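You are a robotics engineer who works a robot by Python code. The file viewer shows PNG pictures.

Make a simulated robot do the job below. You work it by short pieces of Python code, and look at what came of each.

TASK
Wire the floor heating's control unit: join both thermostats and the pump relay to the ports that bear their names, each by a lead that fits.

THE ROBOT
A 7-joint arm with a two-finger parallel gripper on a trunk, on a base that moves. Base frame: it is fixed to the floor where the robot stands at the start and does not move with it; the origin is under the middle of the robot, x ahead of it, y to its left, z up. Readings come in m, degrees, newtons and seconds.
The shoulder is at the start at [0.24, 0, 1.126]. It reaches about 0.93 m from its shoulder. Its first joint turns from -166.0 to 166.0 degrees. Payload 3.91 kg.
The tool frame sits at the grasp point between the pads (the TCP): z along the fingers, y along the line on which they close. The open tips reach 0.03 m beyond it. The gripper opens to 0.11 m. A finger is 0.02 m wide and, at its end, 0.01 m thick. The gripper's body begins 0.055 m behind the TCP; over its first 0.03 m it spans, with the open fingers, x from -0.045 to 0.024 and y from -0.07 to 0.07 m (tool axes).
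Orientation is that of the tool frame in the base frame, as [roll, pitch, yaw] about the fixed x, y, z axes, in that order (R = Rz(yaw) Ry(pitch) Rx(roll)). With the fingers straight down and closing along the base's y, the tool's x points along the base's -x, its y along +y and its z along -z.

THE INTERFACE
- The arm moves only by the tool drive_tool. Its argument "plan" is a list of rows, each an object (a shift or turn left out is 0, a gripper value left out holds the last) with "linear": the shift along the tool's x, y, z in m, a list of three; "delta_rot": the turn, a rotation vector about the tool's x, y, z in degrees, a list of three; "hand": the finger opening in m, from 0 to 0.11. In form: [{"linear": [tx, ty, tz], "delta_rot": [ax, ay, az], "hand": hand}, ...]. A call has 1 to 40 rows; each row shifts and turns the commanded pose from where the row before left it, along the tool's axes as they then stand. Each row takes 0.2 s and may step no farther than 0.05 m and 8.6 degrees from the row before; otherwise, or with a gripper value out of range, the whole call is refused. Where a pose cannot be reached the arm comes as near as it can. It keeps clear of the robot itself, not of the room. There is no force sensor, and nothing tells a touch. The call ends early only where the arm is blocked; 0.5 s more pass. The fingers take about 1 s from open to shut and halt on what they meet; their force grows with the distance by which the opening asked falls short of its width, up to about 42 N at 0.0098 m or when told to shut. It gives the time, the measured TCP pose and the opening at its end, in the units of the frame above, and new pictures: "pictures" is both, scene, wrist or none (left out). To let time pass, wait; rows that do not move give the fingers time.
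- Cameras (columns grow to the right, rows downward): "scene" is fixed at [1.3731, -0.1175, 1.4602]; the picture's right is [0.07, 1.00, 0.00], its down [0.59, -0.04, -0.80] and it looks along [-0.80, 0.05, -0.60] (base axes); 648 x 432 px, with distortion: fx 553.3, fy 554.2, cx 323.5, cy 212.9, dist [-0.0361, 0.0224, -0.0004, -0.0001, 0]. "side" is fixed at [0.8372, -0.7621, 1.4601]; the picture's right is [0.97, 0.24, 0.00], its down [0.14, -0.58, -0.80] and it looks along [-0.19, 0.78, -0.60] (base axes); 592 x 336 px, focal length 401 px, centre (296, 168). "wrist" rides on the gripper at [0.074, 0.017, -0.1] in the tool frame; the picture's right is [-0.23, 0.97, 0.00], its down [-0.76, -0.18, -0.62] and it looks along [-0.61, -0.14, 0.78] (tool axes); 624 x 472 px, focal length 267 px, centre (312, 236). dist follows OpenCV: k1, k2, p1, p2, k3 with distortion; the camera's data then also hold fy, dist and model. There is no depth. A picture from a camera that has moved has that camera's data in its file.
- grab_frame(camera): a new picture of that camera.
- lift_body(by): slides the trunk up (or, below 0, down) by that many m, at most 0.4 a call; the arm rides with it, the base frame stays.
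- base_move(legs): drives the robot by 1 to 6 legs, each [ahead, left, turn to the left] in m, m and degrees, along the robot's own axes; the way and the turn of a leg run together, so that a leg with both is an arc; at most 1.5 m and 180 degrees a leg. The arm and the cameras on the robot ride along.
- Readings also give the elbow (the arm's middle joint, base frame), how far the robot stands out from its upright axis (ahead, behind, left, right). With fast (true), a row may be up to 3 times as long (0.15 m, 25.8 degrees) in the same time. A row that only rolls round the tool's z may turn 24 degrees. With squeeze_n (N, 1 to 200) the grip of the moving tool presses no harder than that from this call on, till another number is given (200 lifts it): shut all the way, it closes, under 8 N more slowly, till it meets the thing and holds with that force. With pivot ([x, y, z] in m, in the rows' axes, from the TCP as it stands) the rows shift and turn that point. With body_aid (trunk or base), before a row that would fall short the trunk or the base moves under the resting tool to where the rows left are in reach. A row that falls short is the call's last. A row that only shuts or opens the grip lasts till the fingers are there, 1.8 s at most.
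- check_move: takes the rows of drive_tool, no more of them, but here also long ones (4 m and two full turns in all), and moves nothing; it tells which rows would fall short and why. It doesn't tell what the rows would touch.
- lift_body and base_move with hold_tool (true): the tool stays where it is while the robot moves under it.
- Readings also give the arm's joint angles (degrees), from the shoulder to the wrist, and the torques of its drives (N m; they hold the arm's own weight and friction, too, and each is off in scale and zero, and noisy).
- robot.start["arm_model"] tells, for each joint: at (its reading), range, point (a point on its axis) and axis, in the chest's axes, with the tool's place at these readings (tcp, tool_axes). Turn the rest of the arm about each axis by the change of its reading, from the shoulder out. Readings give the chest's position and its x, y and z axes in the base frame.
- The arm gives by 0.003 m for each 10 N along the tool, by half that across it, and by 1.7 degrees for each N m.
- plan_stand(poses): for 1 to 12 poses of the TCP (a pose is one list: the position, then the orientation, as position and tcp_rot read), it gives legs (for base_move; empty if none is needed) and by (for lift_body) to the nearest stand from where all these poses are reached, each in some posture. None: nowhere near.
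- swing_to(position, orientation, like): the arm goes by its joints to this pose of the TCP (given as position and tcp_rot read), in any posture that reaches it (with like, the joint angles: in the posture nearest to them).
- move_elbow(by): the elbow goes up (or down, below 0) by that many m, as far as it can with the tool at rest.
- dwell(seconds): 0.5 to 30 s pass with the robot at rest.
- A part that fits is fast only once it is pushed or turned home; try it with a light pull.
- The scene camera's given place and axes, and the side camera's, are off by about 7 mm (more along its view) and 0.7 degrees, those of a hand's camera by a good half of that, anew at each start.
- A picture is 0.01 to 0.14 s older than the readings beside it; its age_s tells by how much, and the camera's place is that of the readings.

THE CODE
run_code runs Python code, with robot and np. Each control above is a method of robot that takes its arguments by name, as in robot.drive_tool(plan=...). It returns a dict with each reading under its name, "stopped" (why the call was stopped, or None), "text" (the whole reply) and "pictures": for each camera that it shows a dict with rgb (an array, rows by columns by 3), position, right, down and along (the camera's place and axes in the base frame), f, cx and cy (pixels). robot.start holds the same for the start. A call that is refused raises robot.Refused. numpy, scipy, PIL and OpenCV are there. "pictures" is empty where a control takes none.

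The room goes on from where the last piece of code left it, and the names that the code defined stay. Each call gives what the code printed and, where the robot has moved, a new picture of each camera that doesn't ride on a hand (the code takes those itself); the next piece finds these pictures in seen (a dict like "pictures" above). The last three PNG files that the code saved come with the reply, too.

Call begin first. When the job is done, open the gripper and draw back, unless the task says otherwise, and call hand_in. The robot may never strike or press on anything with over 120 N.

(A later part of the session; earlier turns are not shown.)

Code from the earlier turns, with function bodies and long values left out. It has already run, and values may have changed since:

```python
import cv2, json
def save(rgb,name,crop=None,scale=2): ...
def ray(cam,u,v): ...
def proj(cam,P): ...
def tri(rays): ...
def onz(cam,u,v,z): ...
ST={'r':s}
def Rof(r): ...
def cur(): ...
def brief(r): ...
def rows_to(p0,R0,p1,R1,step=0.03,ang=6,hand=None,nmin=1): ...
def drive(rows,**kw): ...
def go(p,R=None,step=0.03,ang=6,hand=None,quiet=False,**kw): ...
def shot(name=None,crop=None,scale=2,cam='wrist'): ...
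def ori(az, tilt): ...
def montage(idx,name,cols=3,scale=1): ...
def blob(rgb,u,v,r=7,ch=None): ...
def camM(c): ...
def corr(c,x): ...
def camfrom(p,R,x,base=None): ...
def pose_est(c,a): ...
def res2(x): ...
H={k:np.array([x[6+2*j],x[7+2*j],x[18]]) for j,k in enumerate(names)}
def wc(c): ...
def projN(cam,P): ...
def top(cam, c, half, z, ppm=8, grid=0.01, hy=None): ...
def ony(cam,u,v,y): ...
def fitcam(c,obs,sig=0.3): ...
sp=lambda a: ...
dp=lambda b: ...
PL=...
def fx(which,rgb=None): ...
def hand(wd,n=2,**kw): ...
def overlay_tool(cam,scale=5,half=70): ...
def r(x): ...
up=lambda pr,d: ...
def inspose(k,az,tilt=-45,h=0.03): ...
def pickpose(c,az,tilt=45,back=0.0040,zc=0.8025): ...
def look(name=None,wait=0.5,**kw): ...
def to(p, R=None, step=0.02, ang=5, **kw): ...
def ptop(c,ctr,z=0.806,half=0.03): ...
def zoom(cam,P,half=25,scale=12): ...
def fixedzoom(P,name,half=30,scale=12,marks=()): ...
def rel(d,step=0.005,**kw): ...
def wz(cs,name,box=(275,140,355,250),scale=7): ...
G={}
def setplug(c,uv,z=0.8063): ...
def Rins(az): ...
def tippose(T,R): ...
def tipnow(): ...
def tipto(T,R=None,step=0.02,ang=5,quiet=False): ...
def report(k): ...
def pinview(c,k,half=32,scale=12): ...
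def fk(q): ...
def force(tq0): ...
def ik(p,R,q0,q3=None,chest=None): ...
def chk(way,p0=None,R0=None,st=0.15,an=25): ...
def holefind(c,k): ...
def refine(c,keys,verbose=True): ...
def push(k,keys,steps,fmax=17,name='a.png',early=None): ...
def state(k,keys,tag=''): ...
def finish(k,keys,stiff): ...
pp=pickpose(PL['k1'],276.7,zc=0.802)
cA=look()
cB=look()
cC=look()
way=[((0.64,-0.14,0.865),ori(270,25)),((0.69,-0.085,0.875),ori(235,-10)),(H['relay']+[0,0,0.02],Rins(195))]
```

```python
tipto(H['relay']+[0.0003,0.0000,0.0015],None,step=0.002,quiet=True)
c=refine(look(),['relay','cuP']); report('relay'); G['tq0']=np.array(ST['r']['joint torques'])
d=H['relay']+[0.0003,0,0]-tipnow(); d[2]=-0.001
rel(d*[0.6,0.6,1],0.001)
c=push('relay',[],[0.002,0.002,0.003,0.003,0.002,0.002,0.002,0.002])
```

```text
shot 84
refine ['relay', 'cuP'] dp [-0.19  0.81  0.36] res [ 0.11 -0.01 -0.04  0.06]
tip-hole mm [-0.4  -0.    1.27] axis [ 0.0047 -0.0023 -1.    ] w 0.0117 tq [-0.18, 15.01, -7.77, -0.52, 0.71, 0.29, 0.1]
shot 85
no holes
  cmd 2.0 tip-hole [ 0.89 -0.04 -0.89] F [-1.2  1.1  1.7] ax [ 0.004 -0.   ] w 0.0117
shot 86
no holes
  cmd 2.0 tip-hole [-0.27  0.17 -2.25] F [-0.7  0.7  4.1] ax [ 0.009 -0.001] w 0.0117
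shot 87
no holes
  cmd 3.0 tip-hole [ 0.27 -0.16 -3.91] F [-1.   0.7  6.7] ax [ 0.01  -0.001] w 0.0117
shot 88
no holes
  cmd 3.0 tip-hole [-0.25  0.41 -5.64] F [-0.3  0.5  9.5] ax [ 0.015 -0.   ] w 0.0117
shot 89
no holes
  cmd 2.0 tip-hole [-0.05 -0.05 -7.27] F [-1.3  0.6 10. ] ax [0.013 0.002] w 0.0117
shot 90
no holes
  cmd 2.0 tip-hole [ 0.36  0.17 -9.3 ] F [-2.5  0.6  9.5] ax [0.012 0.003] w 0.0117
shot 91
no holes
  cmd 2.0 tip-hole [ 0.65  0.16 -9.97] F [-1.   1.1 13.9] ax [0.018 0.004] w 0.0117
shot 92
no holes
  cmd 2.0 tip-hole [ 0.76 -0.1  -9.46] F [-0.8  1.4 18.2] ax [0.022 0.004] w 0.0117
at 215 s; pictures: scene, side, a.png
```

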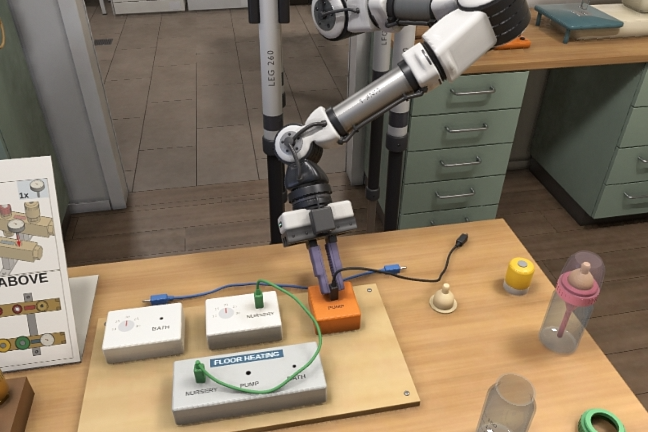

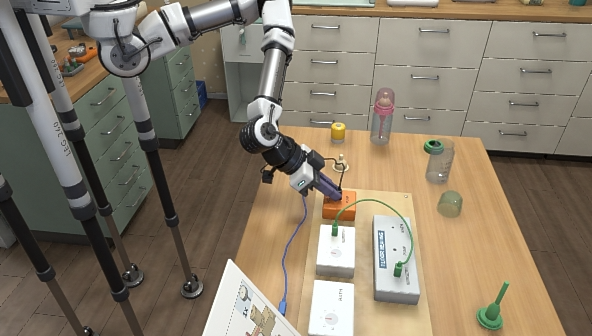

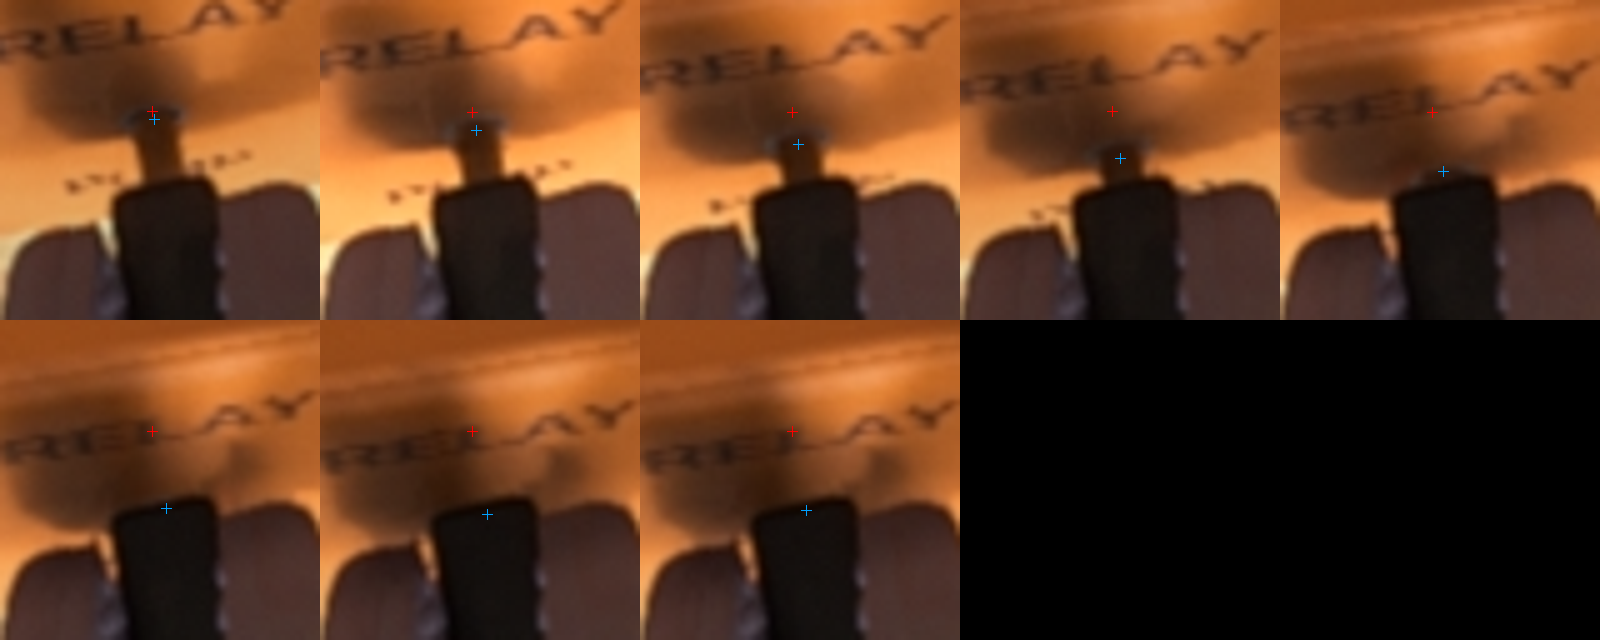

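```python
c=finish('relay',[],2.2)
im1=pinview(c,'relay',scale=8)
hand(0.028)
c=look(); im2=pinview(c,'relay',scale=8)
p,R=ST['est']; rel(-R[:,2]*0.04,0.008)
c=look('a.png')
rel([-0.02,0,0.06],0.02)
save(np.hstack([im1,im2]),'b.png',None,1)
go((0.64,0.05,1.0),ori(200,0)); go((0.62,0.17,0.92),ori(200,10))
c=look(); cG=c
save(np.hstack([top(c,(0.60,0.19),0.04,0.806,ppm=10),cv2.resize(np.asarray(c['rgb']),(1058,800))]),'c.png',None,1)
```

```text
shot 93
no holes
   extra push tip-hole [ 0.56  0.31 -9.98] F [-1.1  1.5 22.7]
shot 94
no holes
   unload tip-hole [ 0.96  0.5  -9.98] F [ 0.2 -0.   5.2]
shot 95
no holes
   pull tip-hole [  0.12   0.3  -10.  ] F [ 0.5 -0.   0.8]
shot 96
no holes
   pull tip-hole [ 0.36 -0.14 -9.66] F [-0.8 -0.1 -2.3]
shot 97
no holes
   neutral tip-hole [ 0.27  0.06 -9.89] F [0.  0.  3.2]
width 0.0279
shot 98
shot 99
t 228.3 p [0.639, 0.05, 1.0004] rot [180.0, -0.3, -160.0] w 0.0279 q [-69.7, 102.8, 84.2, 121.8, 75.9, 88.2, 107.4] elb [0.3947, 0.3148, 1.2065] chest z 1.1252 stopped None
  err mm [-1.   0.   0.4] deg 0.3
t 229.8 p [0.6204, 0.1711, 0.9203] rot [-179.9, -9.9, -160.0] w 0.0279 q [-80.7, 95.4, 94.1, 113.8, 78.7, 89.9, 127.6] elb [0.3326, 0.3483, 1.1569] chest z 1.1253 stopped None
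  err mm [0.4 1.1 0.3] deg 0.14
shot 100
at 230 s; pictures: scene, side, a.png, b.png, c.png
```

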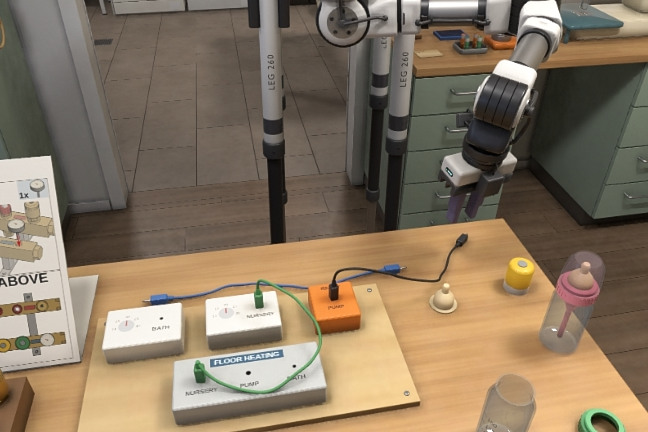

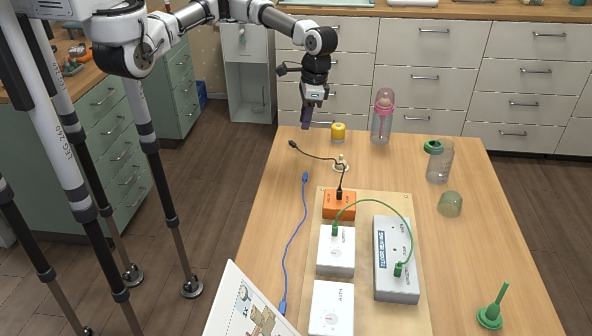

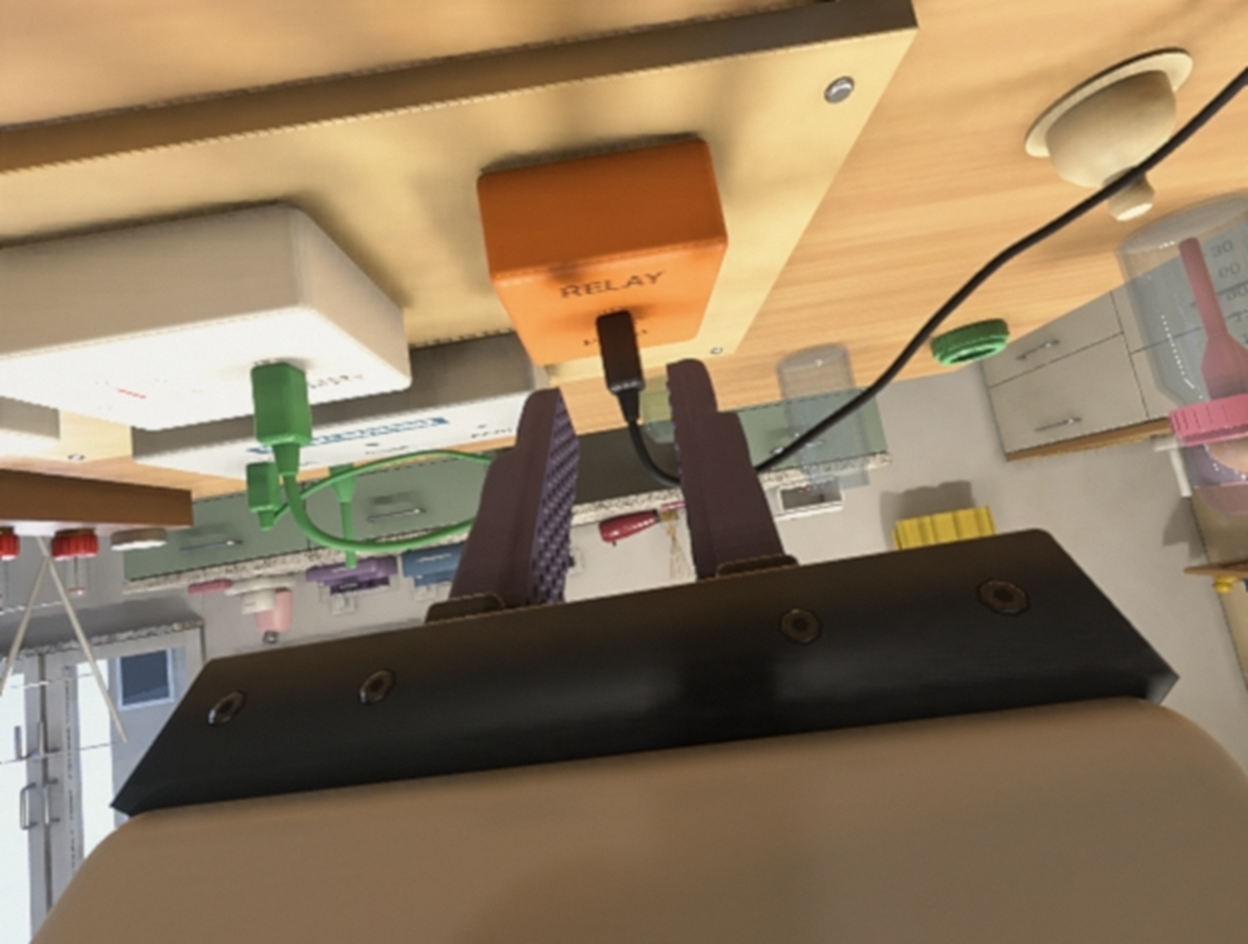

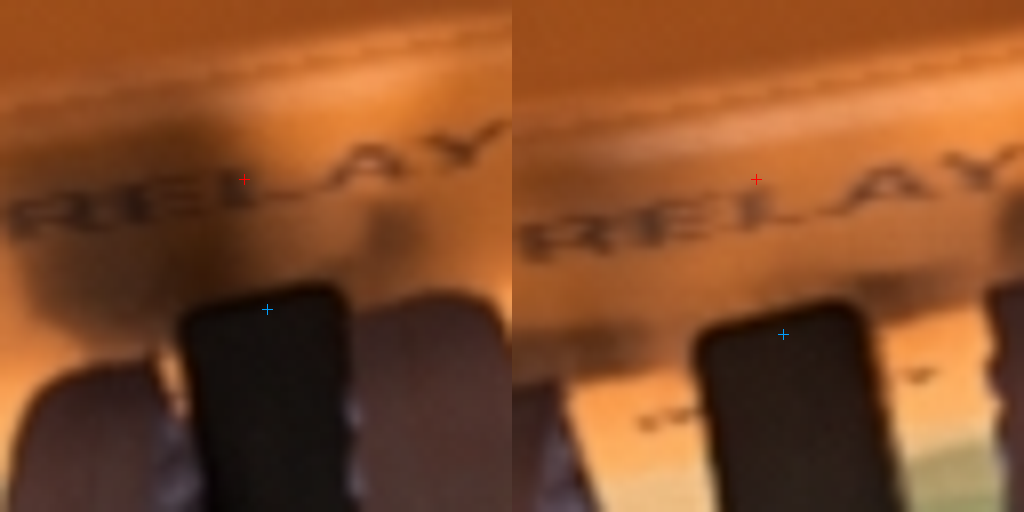

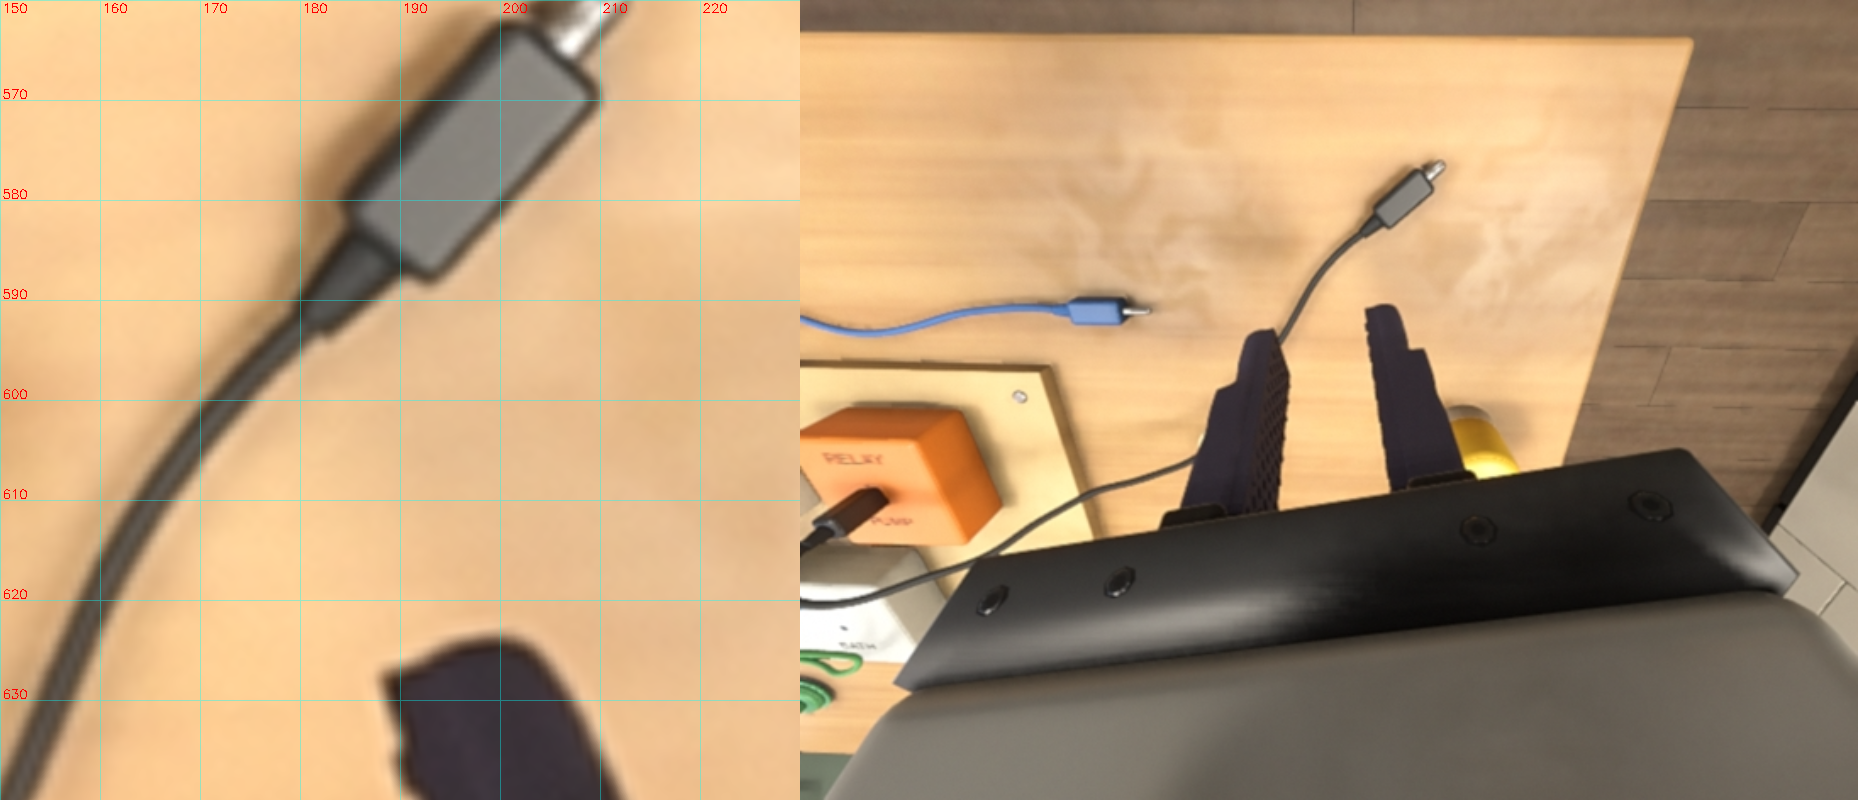

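```python
PL['k2']=(0.5745,0.1972)
for az in (126,122,118,114,110):
    pp=pickpose(PL['k2'],az,zc=0.802)
    way=[((0.64,0.10,1.0),ori(230,0)),((0.66,0.05,1.0),ori(300,0)),((0.66,0.05,1.0),ori(10,0)),((0.62,0.12,0.96),ori(90,20)),up(pp,0.06),up(pp,0.03)]
    print(az,end=' ')
    if chk(way+[pp,up(pp,0.03)]): break
q,e=ik(*pp,[-60,90,100,100,90,110,-170],115);print(q.round(0))
fixedzoom(np.r_[PL['k2'],.806],'a.png',half=24,scale=15)
```

```text
126 17 would fall short: row 15, 16 (row 15: joint 2, 7 at its end (1 is at the shoulder); short by 0.031 m and 1.0 degrees; another posture of the arm reaches the last pose; with body_aid the robot looks for a place from which the rows are in reach)
122 17 would fall short: row 16 (row 16: joint 2, 3, 7 at its end (1 is at the shoulder); short by 0.031 m and 1.0 degrees; another posture of the arm reaches the last pose; with body_aid the robot looks for a place from which the rows are in reach)
118 17 every row is in reach
[ -62.   92.  115.  116.  105.  112. -174.]
at 230 s; pictures: scene, side, a.png
```

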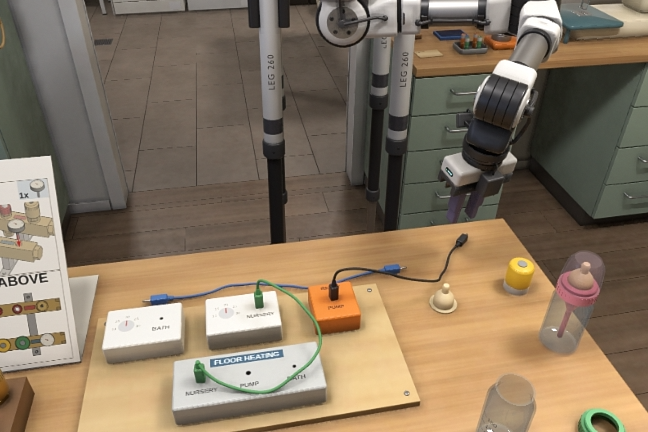

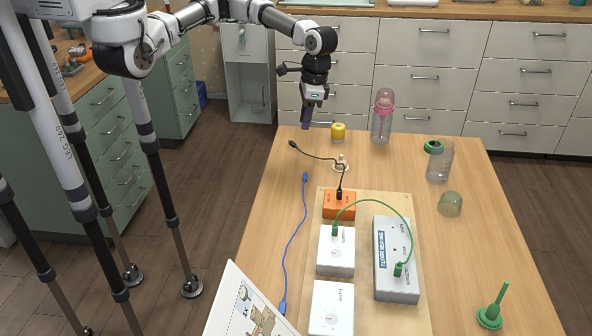

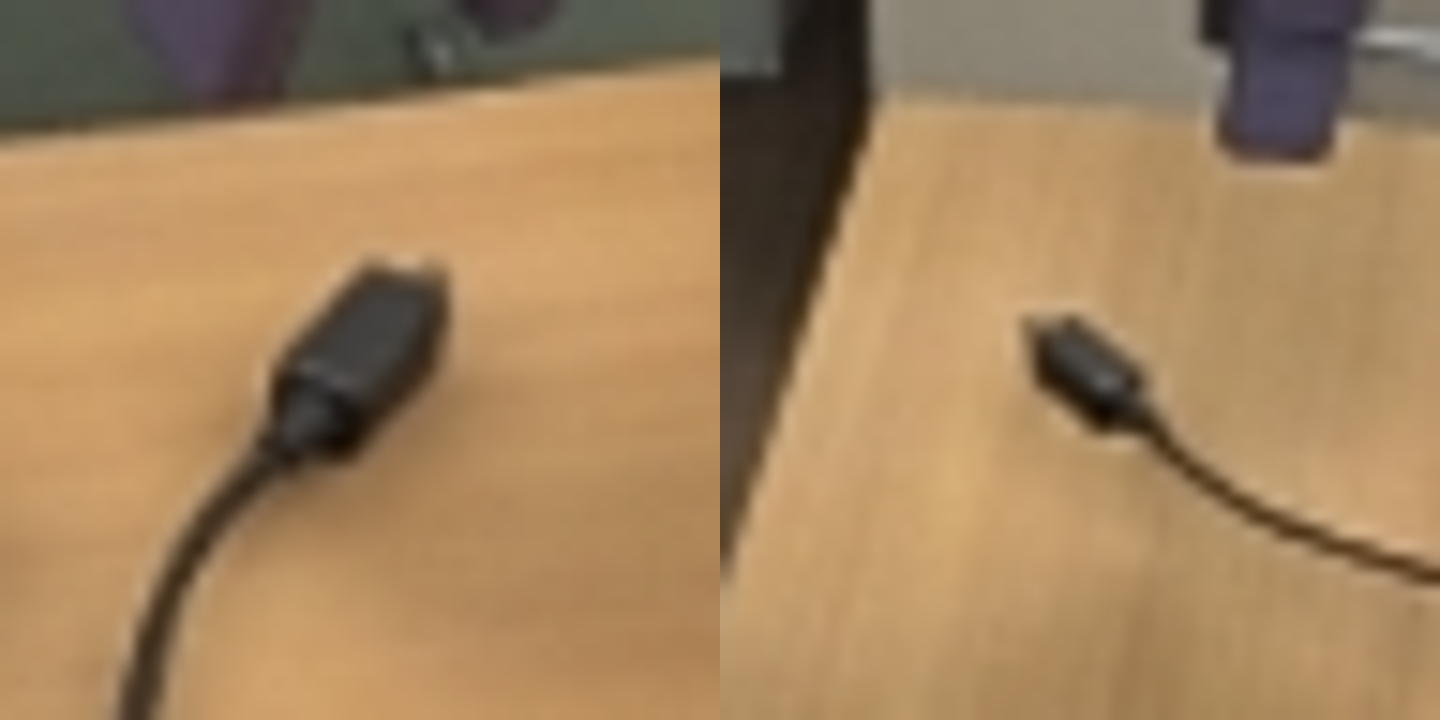

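```python
AZ=116
pp=pickpose(PL['k2'],AZ,zc=0.802)
way=[((0.64,0.10,1.0),ori(230,0)),((0.66,0.05,1.0),ori(300,0)),((0.66,0.05,1.0),ori(10,0)),((0.62,0.12,0.96),ori(90,20)),up(pp,0.06),up(pp,0.03)]
if chk(way+[pp,up(pp,0.03)]):
    hand(0.035)
    for w_ in way: go(*w_)
    c=look('a.png'); print(c['p']-pp[0])
    save(top(c,PL['k2'],0.035,0.8063,ppm=12),'b.png',None,1)
```

```text
17 every row is in reach
width 0.0347
t 233.1 p [0.6392, 0.1002, 0.999] rot [179.9, -0.1, -129.7] w 0.0347 q [-75.6, 104.5, 85.7, 120.1, 75.2, 86.4, 85.2] elb [0.3603, 0.3285, 1.2193] chest z 1.1252 stopped None
  err mm [-0.8  0.2 -1. ] deg 0.33
t 235.9 p [0.6614, 0.0494, 1.0009] rot [-180.0, -0.1, -60.2] w 0.0347 q [-67.4, 108.9, 88.7, 118.1, 72.7, 82.3, 10.5] elb [0.4038, 0.2992, 1.2426] chest z 1.1256 stopped None
  err mm [ 1.4 -0.6  0.9] deg 0.22
t 238.7 p [0.6605, 0.0495, 1.0002] rot [-179.6, 0.2, 10.0] w 0.0347 q [-67.3, 109.6, 89.3, 118.1, 72.3, 81.9, -59.5] elb [0.4018, 0.2996, 1.2479] chest z 1.1255 stopped None
  err mm [ 0.5 -0.5  0.2] deg 0.45
t 241.8 p [0.619, 0.1208, 0.9584] rot [179.7, -19.8, 90.1] w 0.0347 q [-71.1, 108.2, 94.9, 127.2, 89.8, 91.5, -145.2] elb [0.3852, 0.3129, 1.2377] chest z 1.1257 stopped None
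  err mm [-1.   0.8 -1.6] deg 0.35
t 243.5 p [0.5829, 0.1811, 0.8908] rot [179.6, -45.1, 116.2] w 0.0347 q [-60.4, 106.0, 115.5, 120.2, 94.4, 104.9, -172.7] elb [0.4413, 0.2893, 1.2127] chest z 1.1281 stopped None
  err mm [0.292  0.5238 0.8693] deg 0.31
t 244.3 p [0.5826, 0.18, 0.8595] rot [-179.5, -45.2, 115.6] w 0.0347 q [-61.9, 96.6, 114.4, 118.5, 101.5, 110.4, -172.6] elb [0.4392, 0.3018, 1.1589] chest z 1.1291 stopped None
  err mm [-0.008  -0.5762 -0.4307] deg 0.41
shot 101
[-0.0002 -0.0008  0.0299]
at 245 s; pictures: scene, side, a.png, b.png
```

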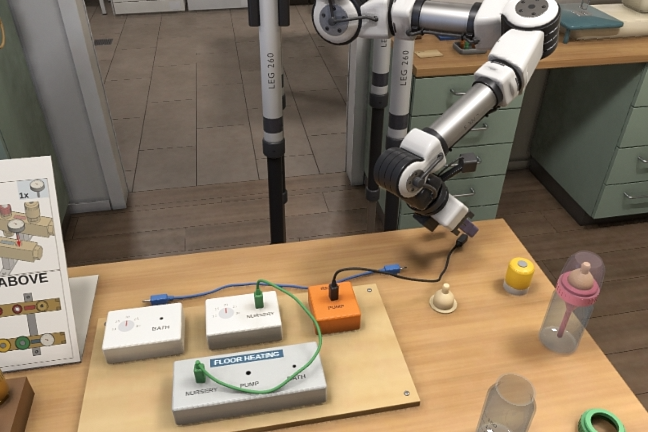

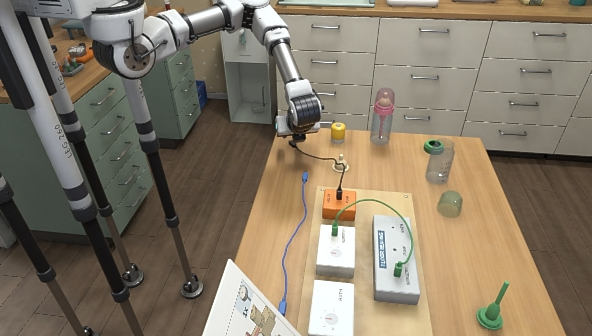

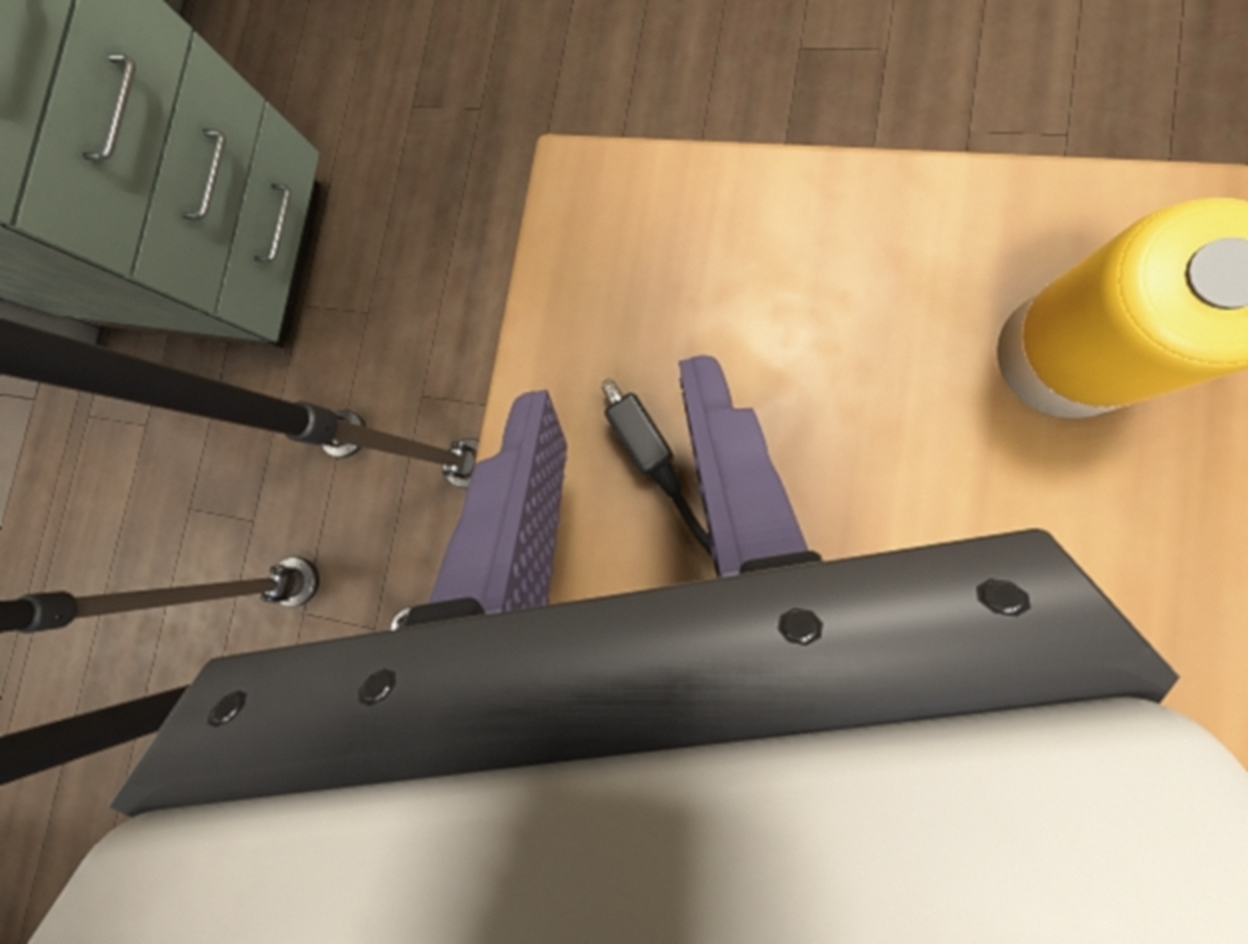

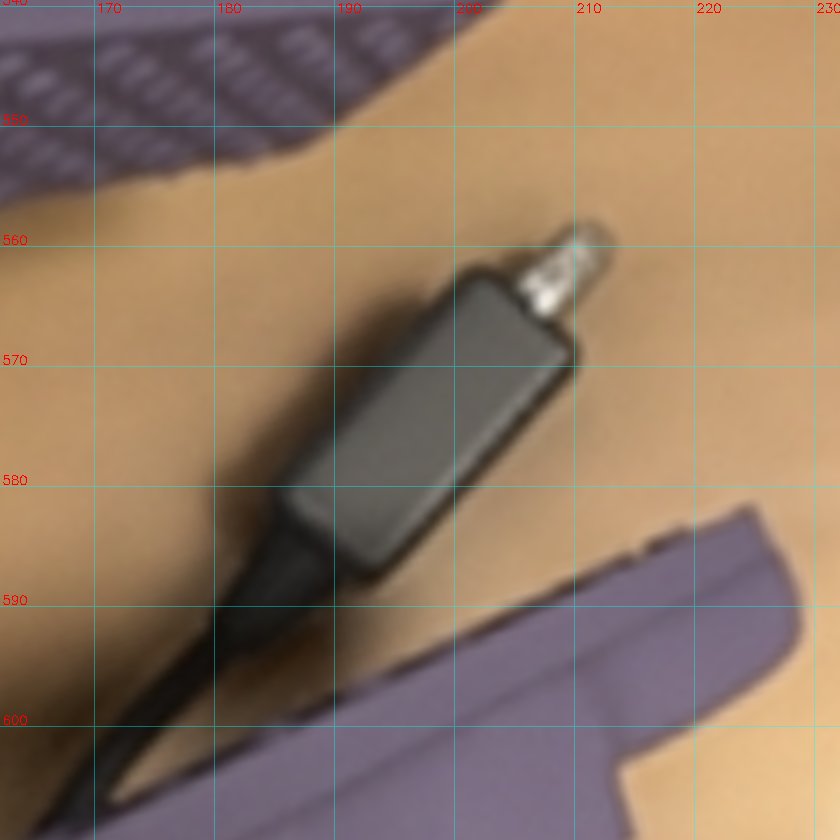

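```python
pp=pickpose((0.5751,0.1975),AZ,zc=0.8022,back=0.002)
to(*pp,step=0.008)
cA=look(); print(cA['p']-pp[0])
hand(0.02,2); cB=look()
hand(0.0,4,squeeze_n=6); cC=look()
wz([cA,cB,cC],'a.png')
fixedzoom(np.r_[PL['k2'],.815],'b.png')
```

```text
t 246.0 p [0.5822, 0.1814, 0.8294] rot [-180.0, -45.0, 116.0] w 0.0347 q [-62.0, 92.7, 116.3, 116.8, 105.8, 109.9, -172.7] elb [0.4376, 0.3025, 1.1318] chest z 1.129 stopped None
shot 102
[-0.0002 -0.001  -0.0002]
width 0.0196
shot 103
width 0.0129
shot 104
at 251 s; pictures: scene, side, a.png, b.png
```

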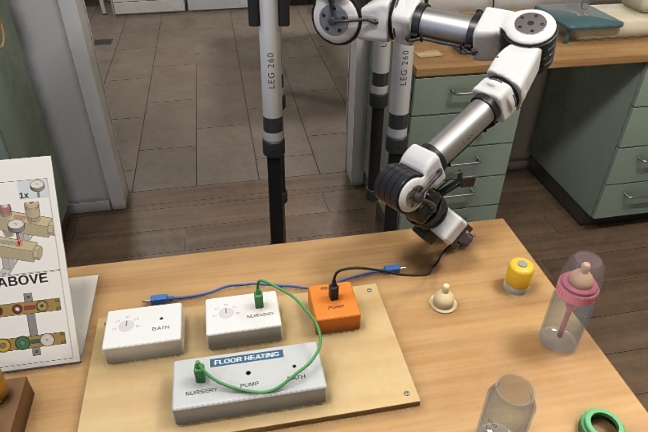

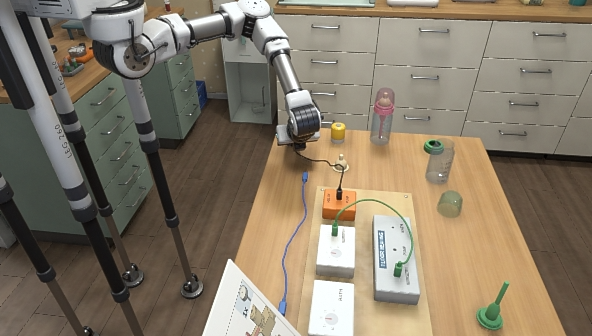

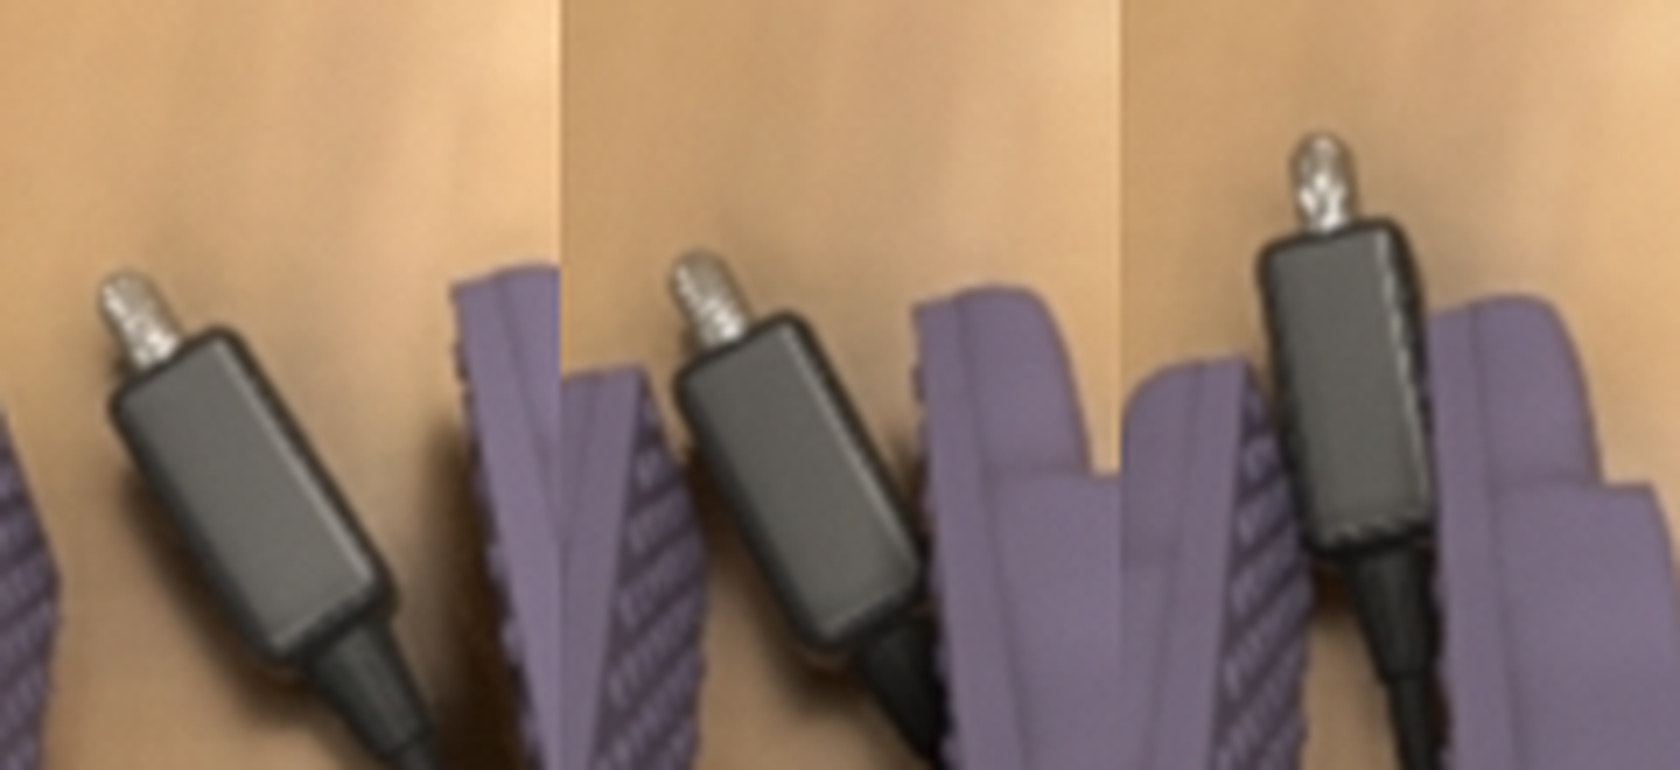

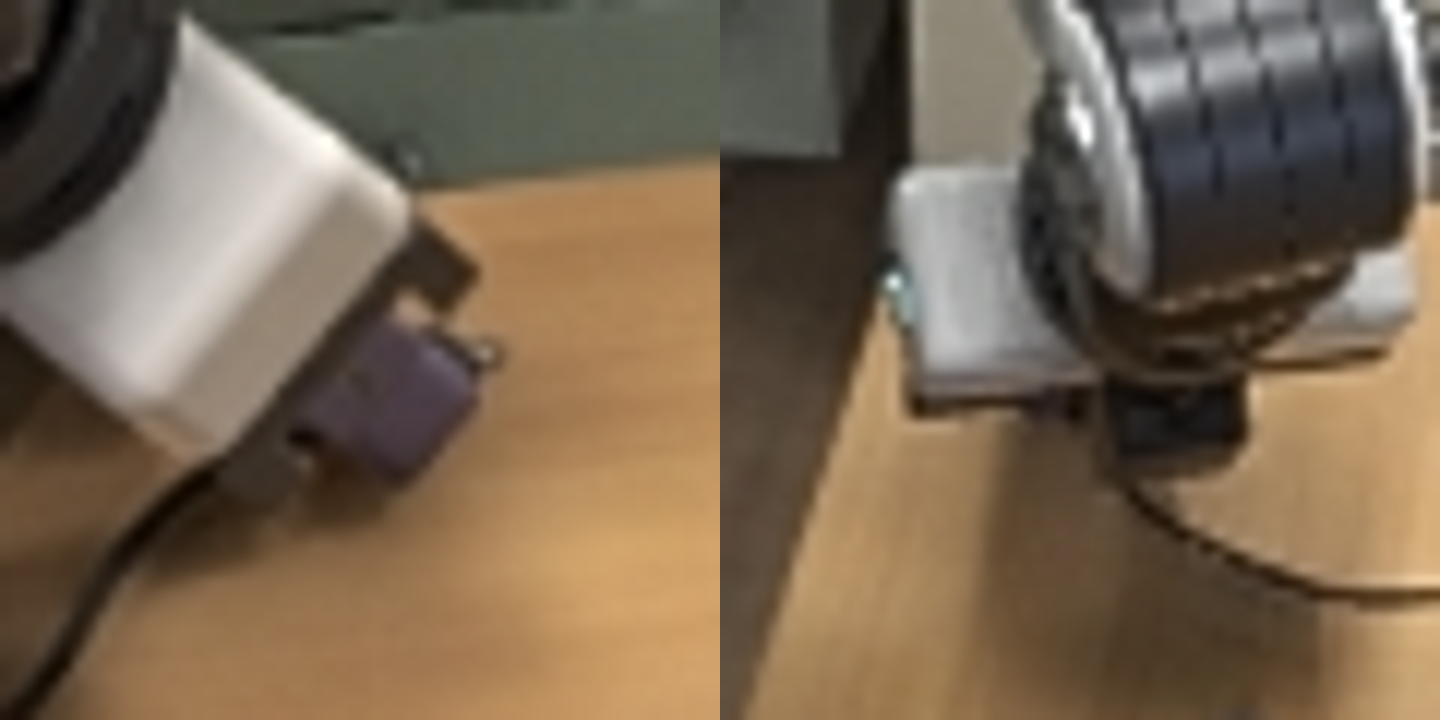

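```python
hand(0.017,1); a=np.array([np.cos(np.radians(AZ)),np.sin(np.radians(AZ)),0])
rel(a*0.0048,0.002); cA=look()
hand(0.0,2,squeeze_n=6); cB=look(); print(cB['p'])
wz([cA,cB],'a.png')
```

```text
width 0.0219
shot 105
width 0.013
shot 106
[0.5806 0.1863 0.8306]
at 256 s; pictures: scene, side, a.png
```

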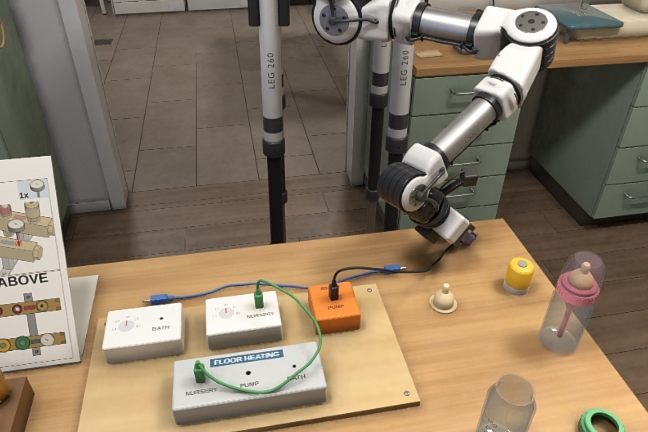

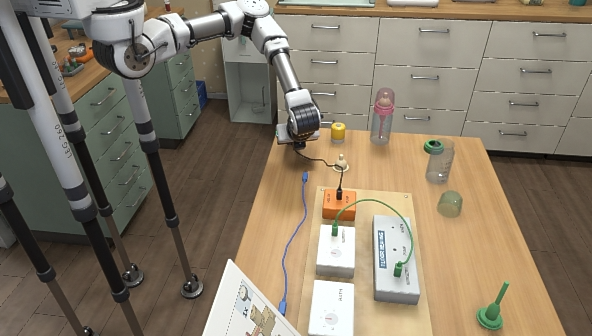

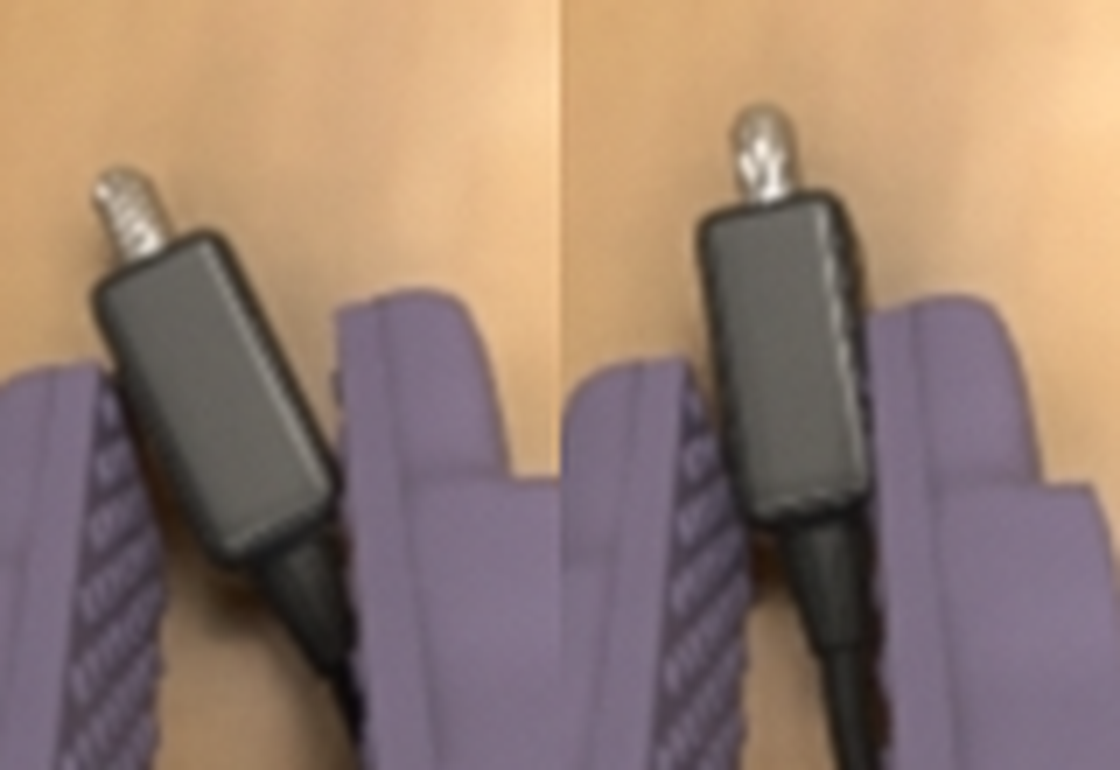

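```python
hand(0.0,2,squeeze_n=200); cB=look()
setplug(cB,(303.5,154.5))
T=tipnow(); rel([0,0,0.003]); 
tipto(T+[0.018,0.012,0.003],ori(92,45),step=0.006,ang=4)
c=look(); Tn=tipnow(); rel([0,0,0.8066-Tn[2]],0.002)
cA=look(); hand(0.036,3); cB=look()
wz([cA,cB],'a.png',box=(255,130,375,260),scale=6)
print(tipnow()); save(top(cB,tipnow()[:2]-[0,0.02],0.035,0.8063,ppm=12),'b.png',None,1)
```

```text
width 0.0118
shot 107
tip world [0.5597 0.2327 0.8063] tool [18.903   1.5741 53.0978] axis [ 0.7082 -0.      0.706 ]
t 259.6 p [0.5781, 0.1937, 0.8339] rot [179.9, -45.1, 92.1] w 0.0118 q [-63.6, 100.6, 122.9, 128.2, 119.0, 100.1, -160.6] elb [0.4203, 0.3075, 1.1758] chest z 1.129 stopped None
shot 108
shot 109
width 0.0358
shot 110
[0.5777 0.245  0.8068]
at 263 s; pictures: scene, side, a.png, b.png
```

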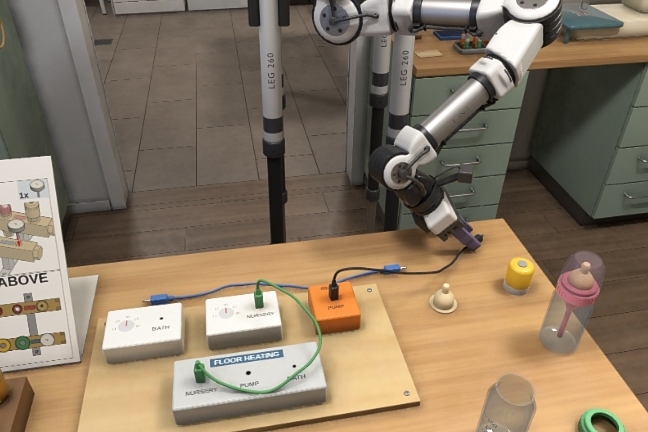

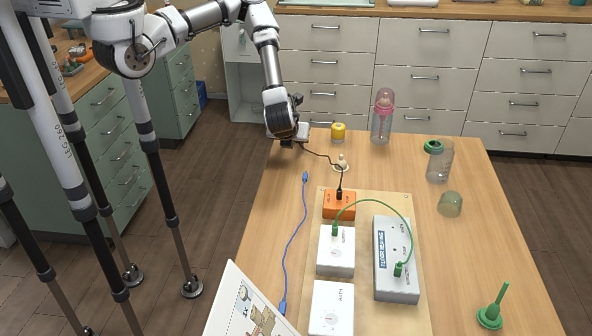

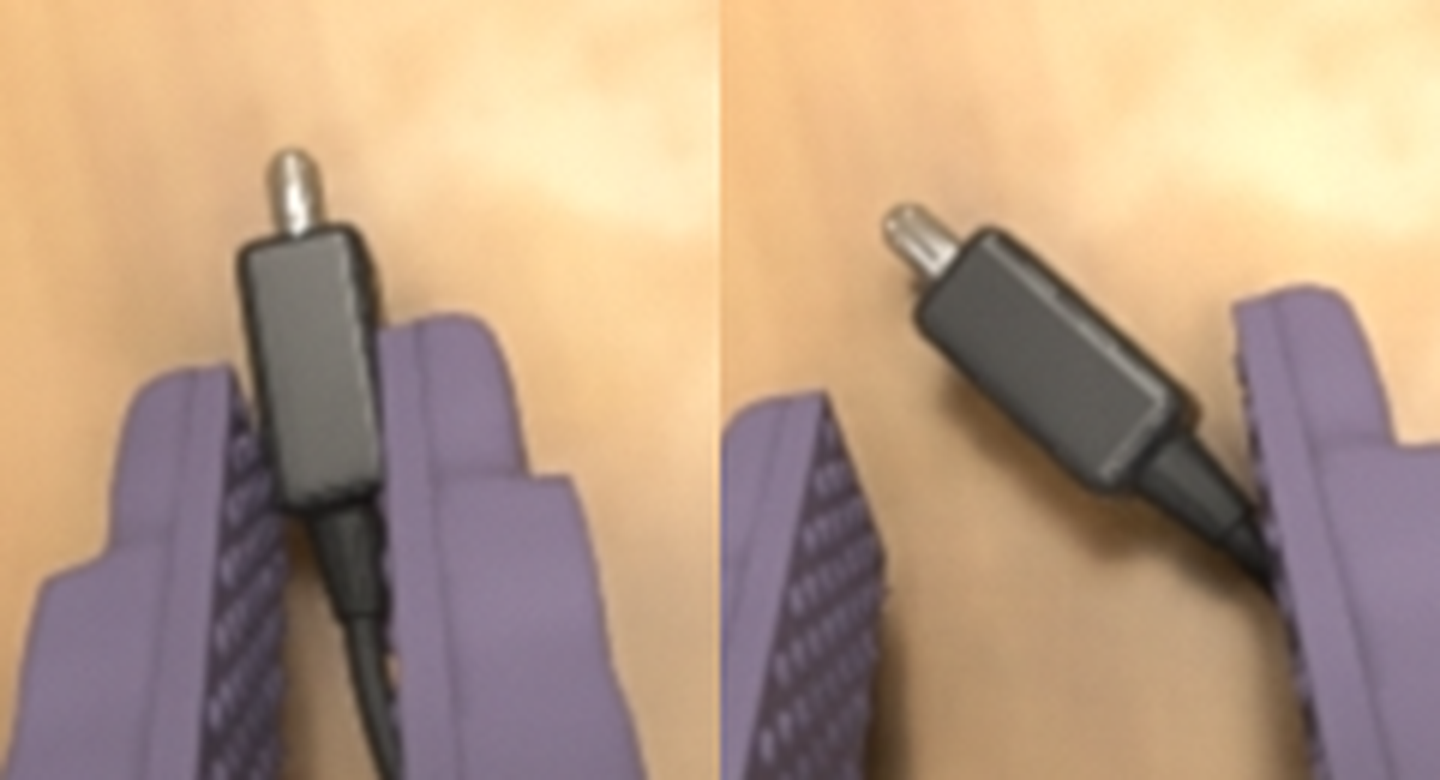

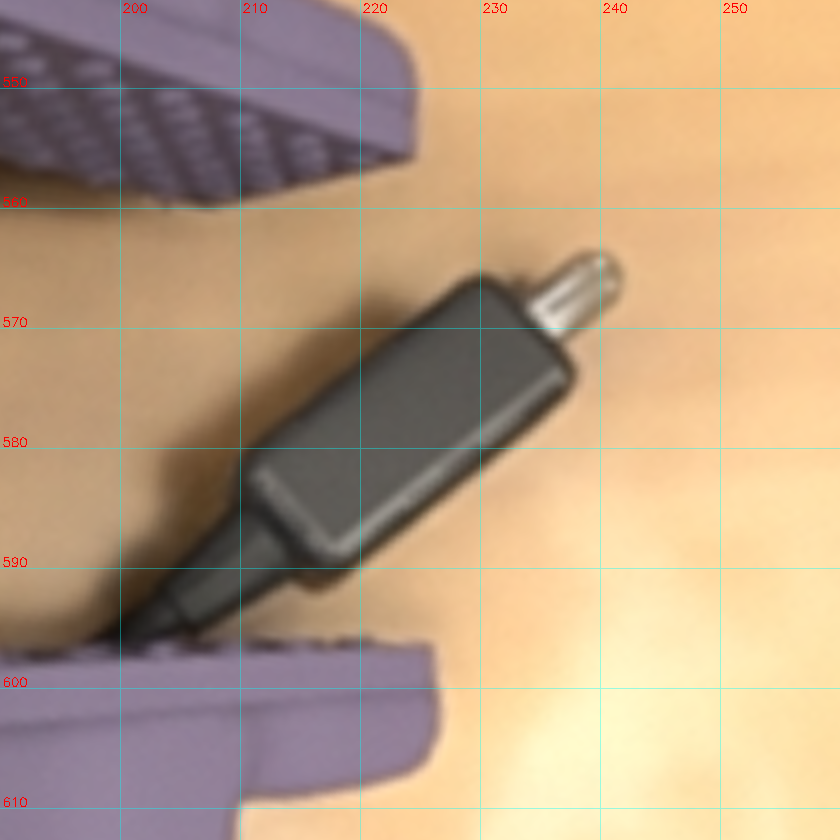

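```python
rel([0,0,0.03],0.008)
PL['k2']=(0.5782,0.2235)
for AZ in (124,122,120,118,116):
    pp=pickpose(PL['k2'],AZ,zc=0.802,back=0.002); print(AZ,end=' ')
    if chk([up(pp,0.03),pp,up(pp,0.02)]): break
fixedzoom(np.r_[PL['k2'],.806],'b.png',half=24,scale=15)
AZ-=1; pp=pickpose(PL['k2'],AZ,zc=0.802,back=0.002)
to(*up(pp,0.03),step=0.008,ang=4)
c=look(); save(top(c,PL['k2'],0.035,0.8063,ppm=12),'a.png',None,1)
```

```text
124 4 every row is in reach
t 266.6 p [0.587, 0.2096, 0.8598] rot [-179.8, -44.7, 122.9] w 0.0358 q [-62.0, 102.0, 118.0, 113.8, 95.5, 104.1, -172.6] elb [0.4337, 0.3007, 1.1848] chest z 1.1285 stopped None
shot 111
at 267 s; pictures: scene, side, b.png, a.png
```

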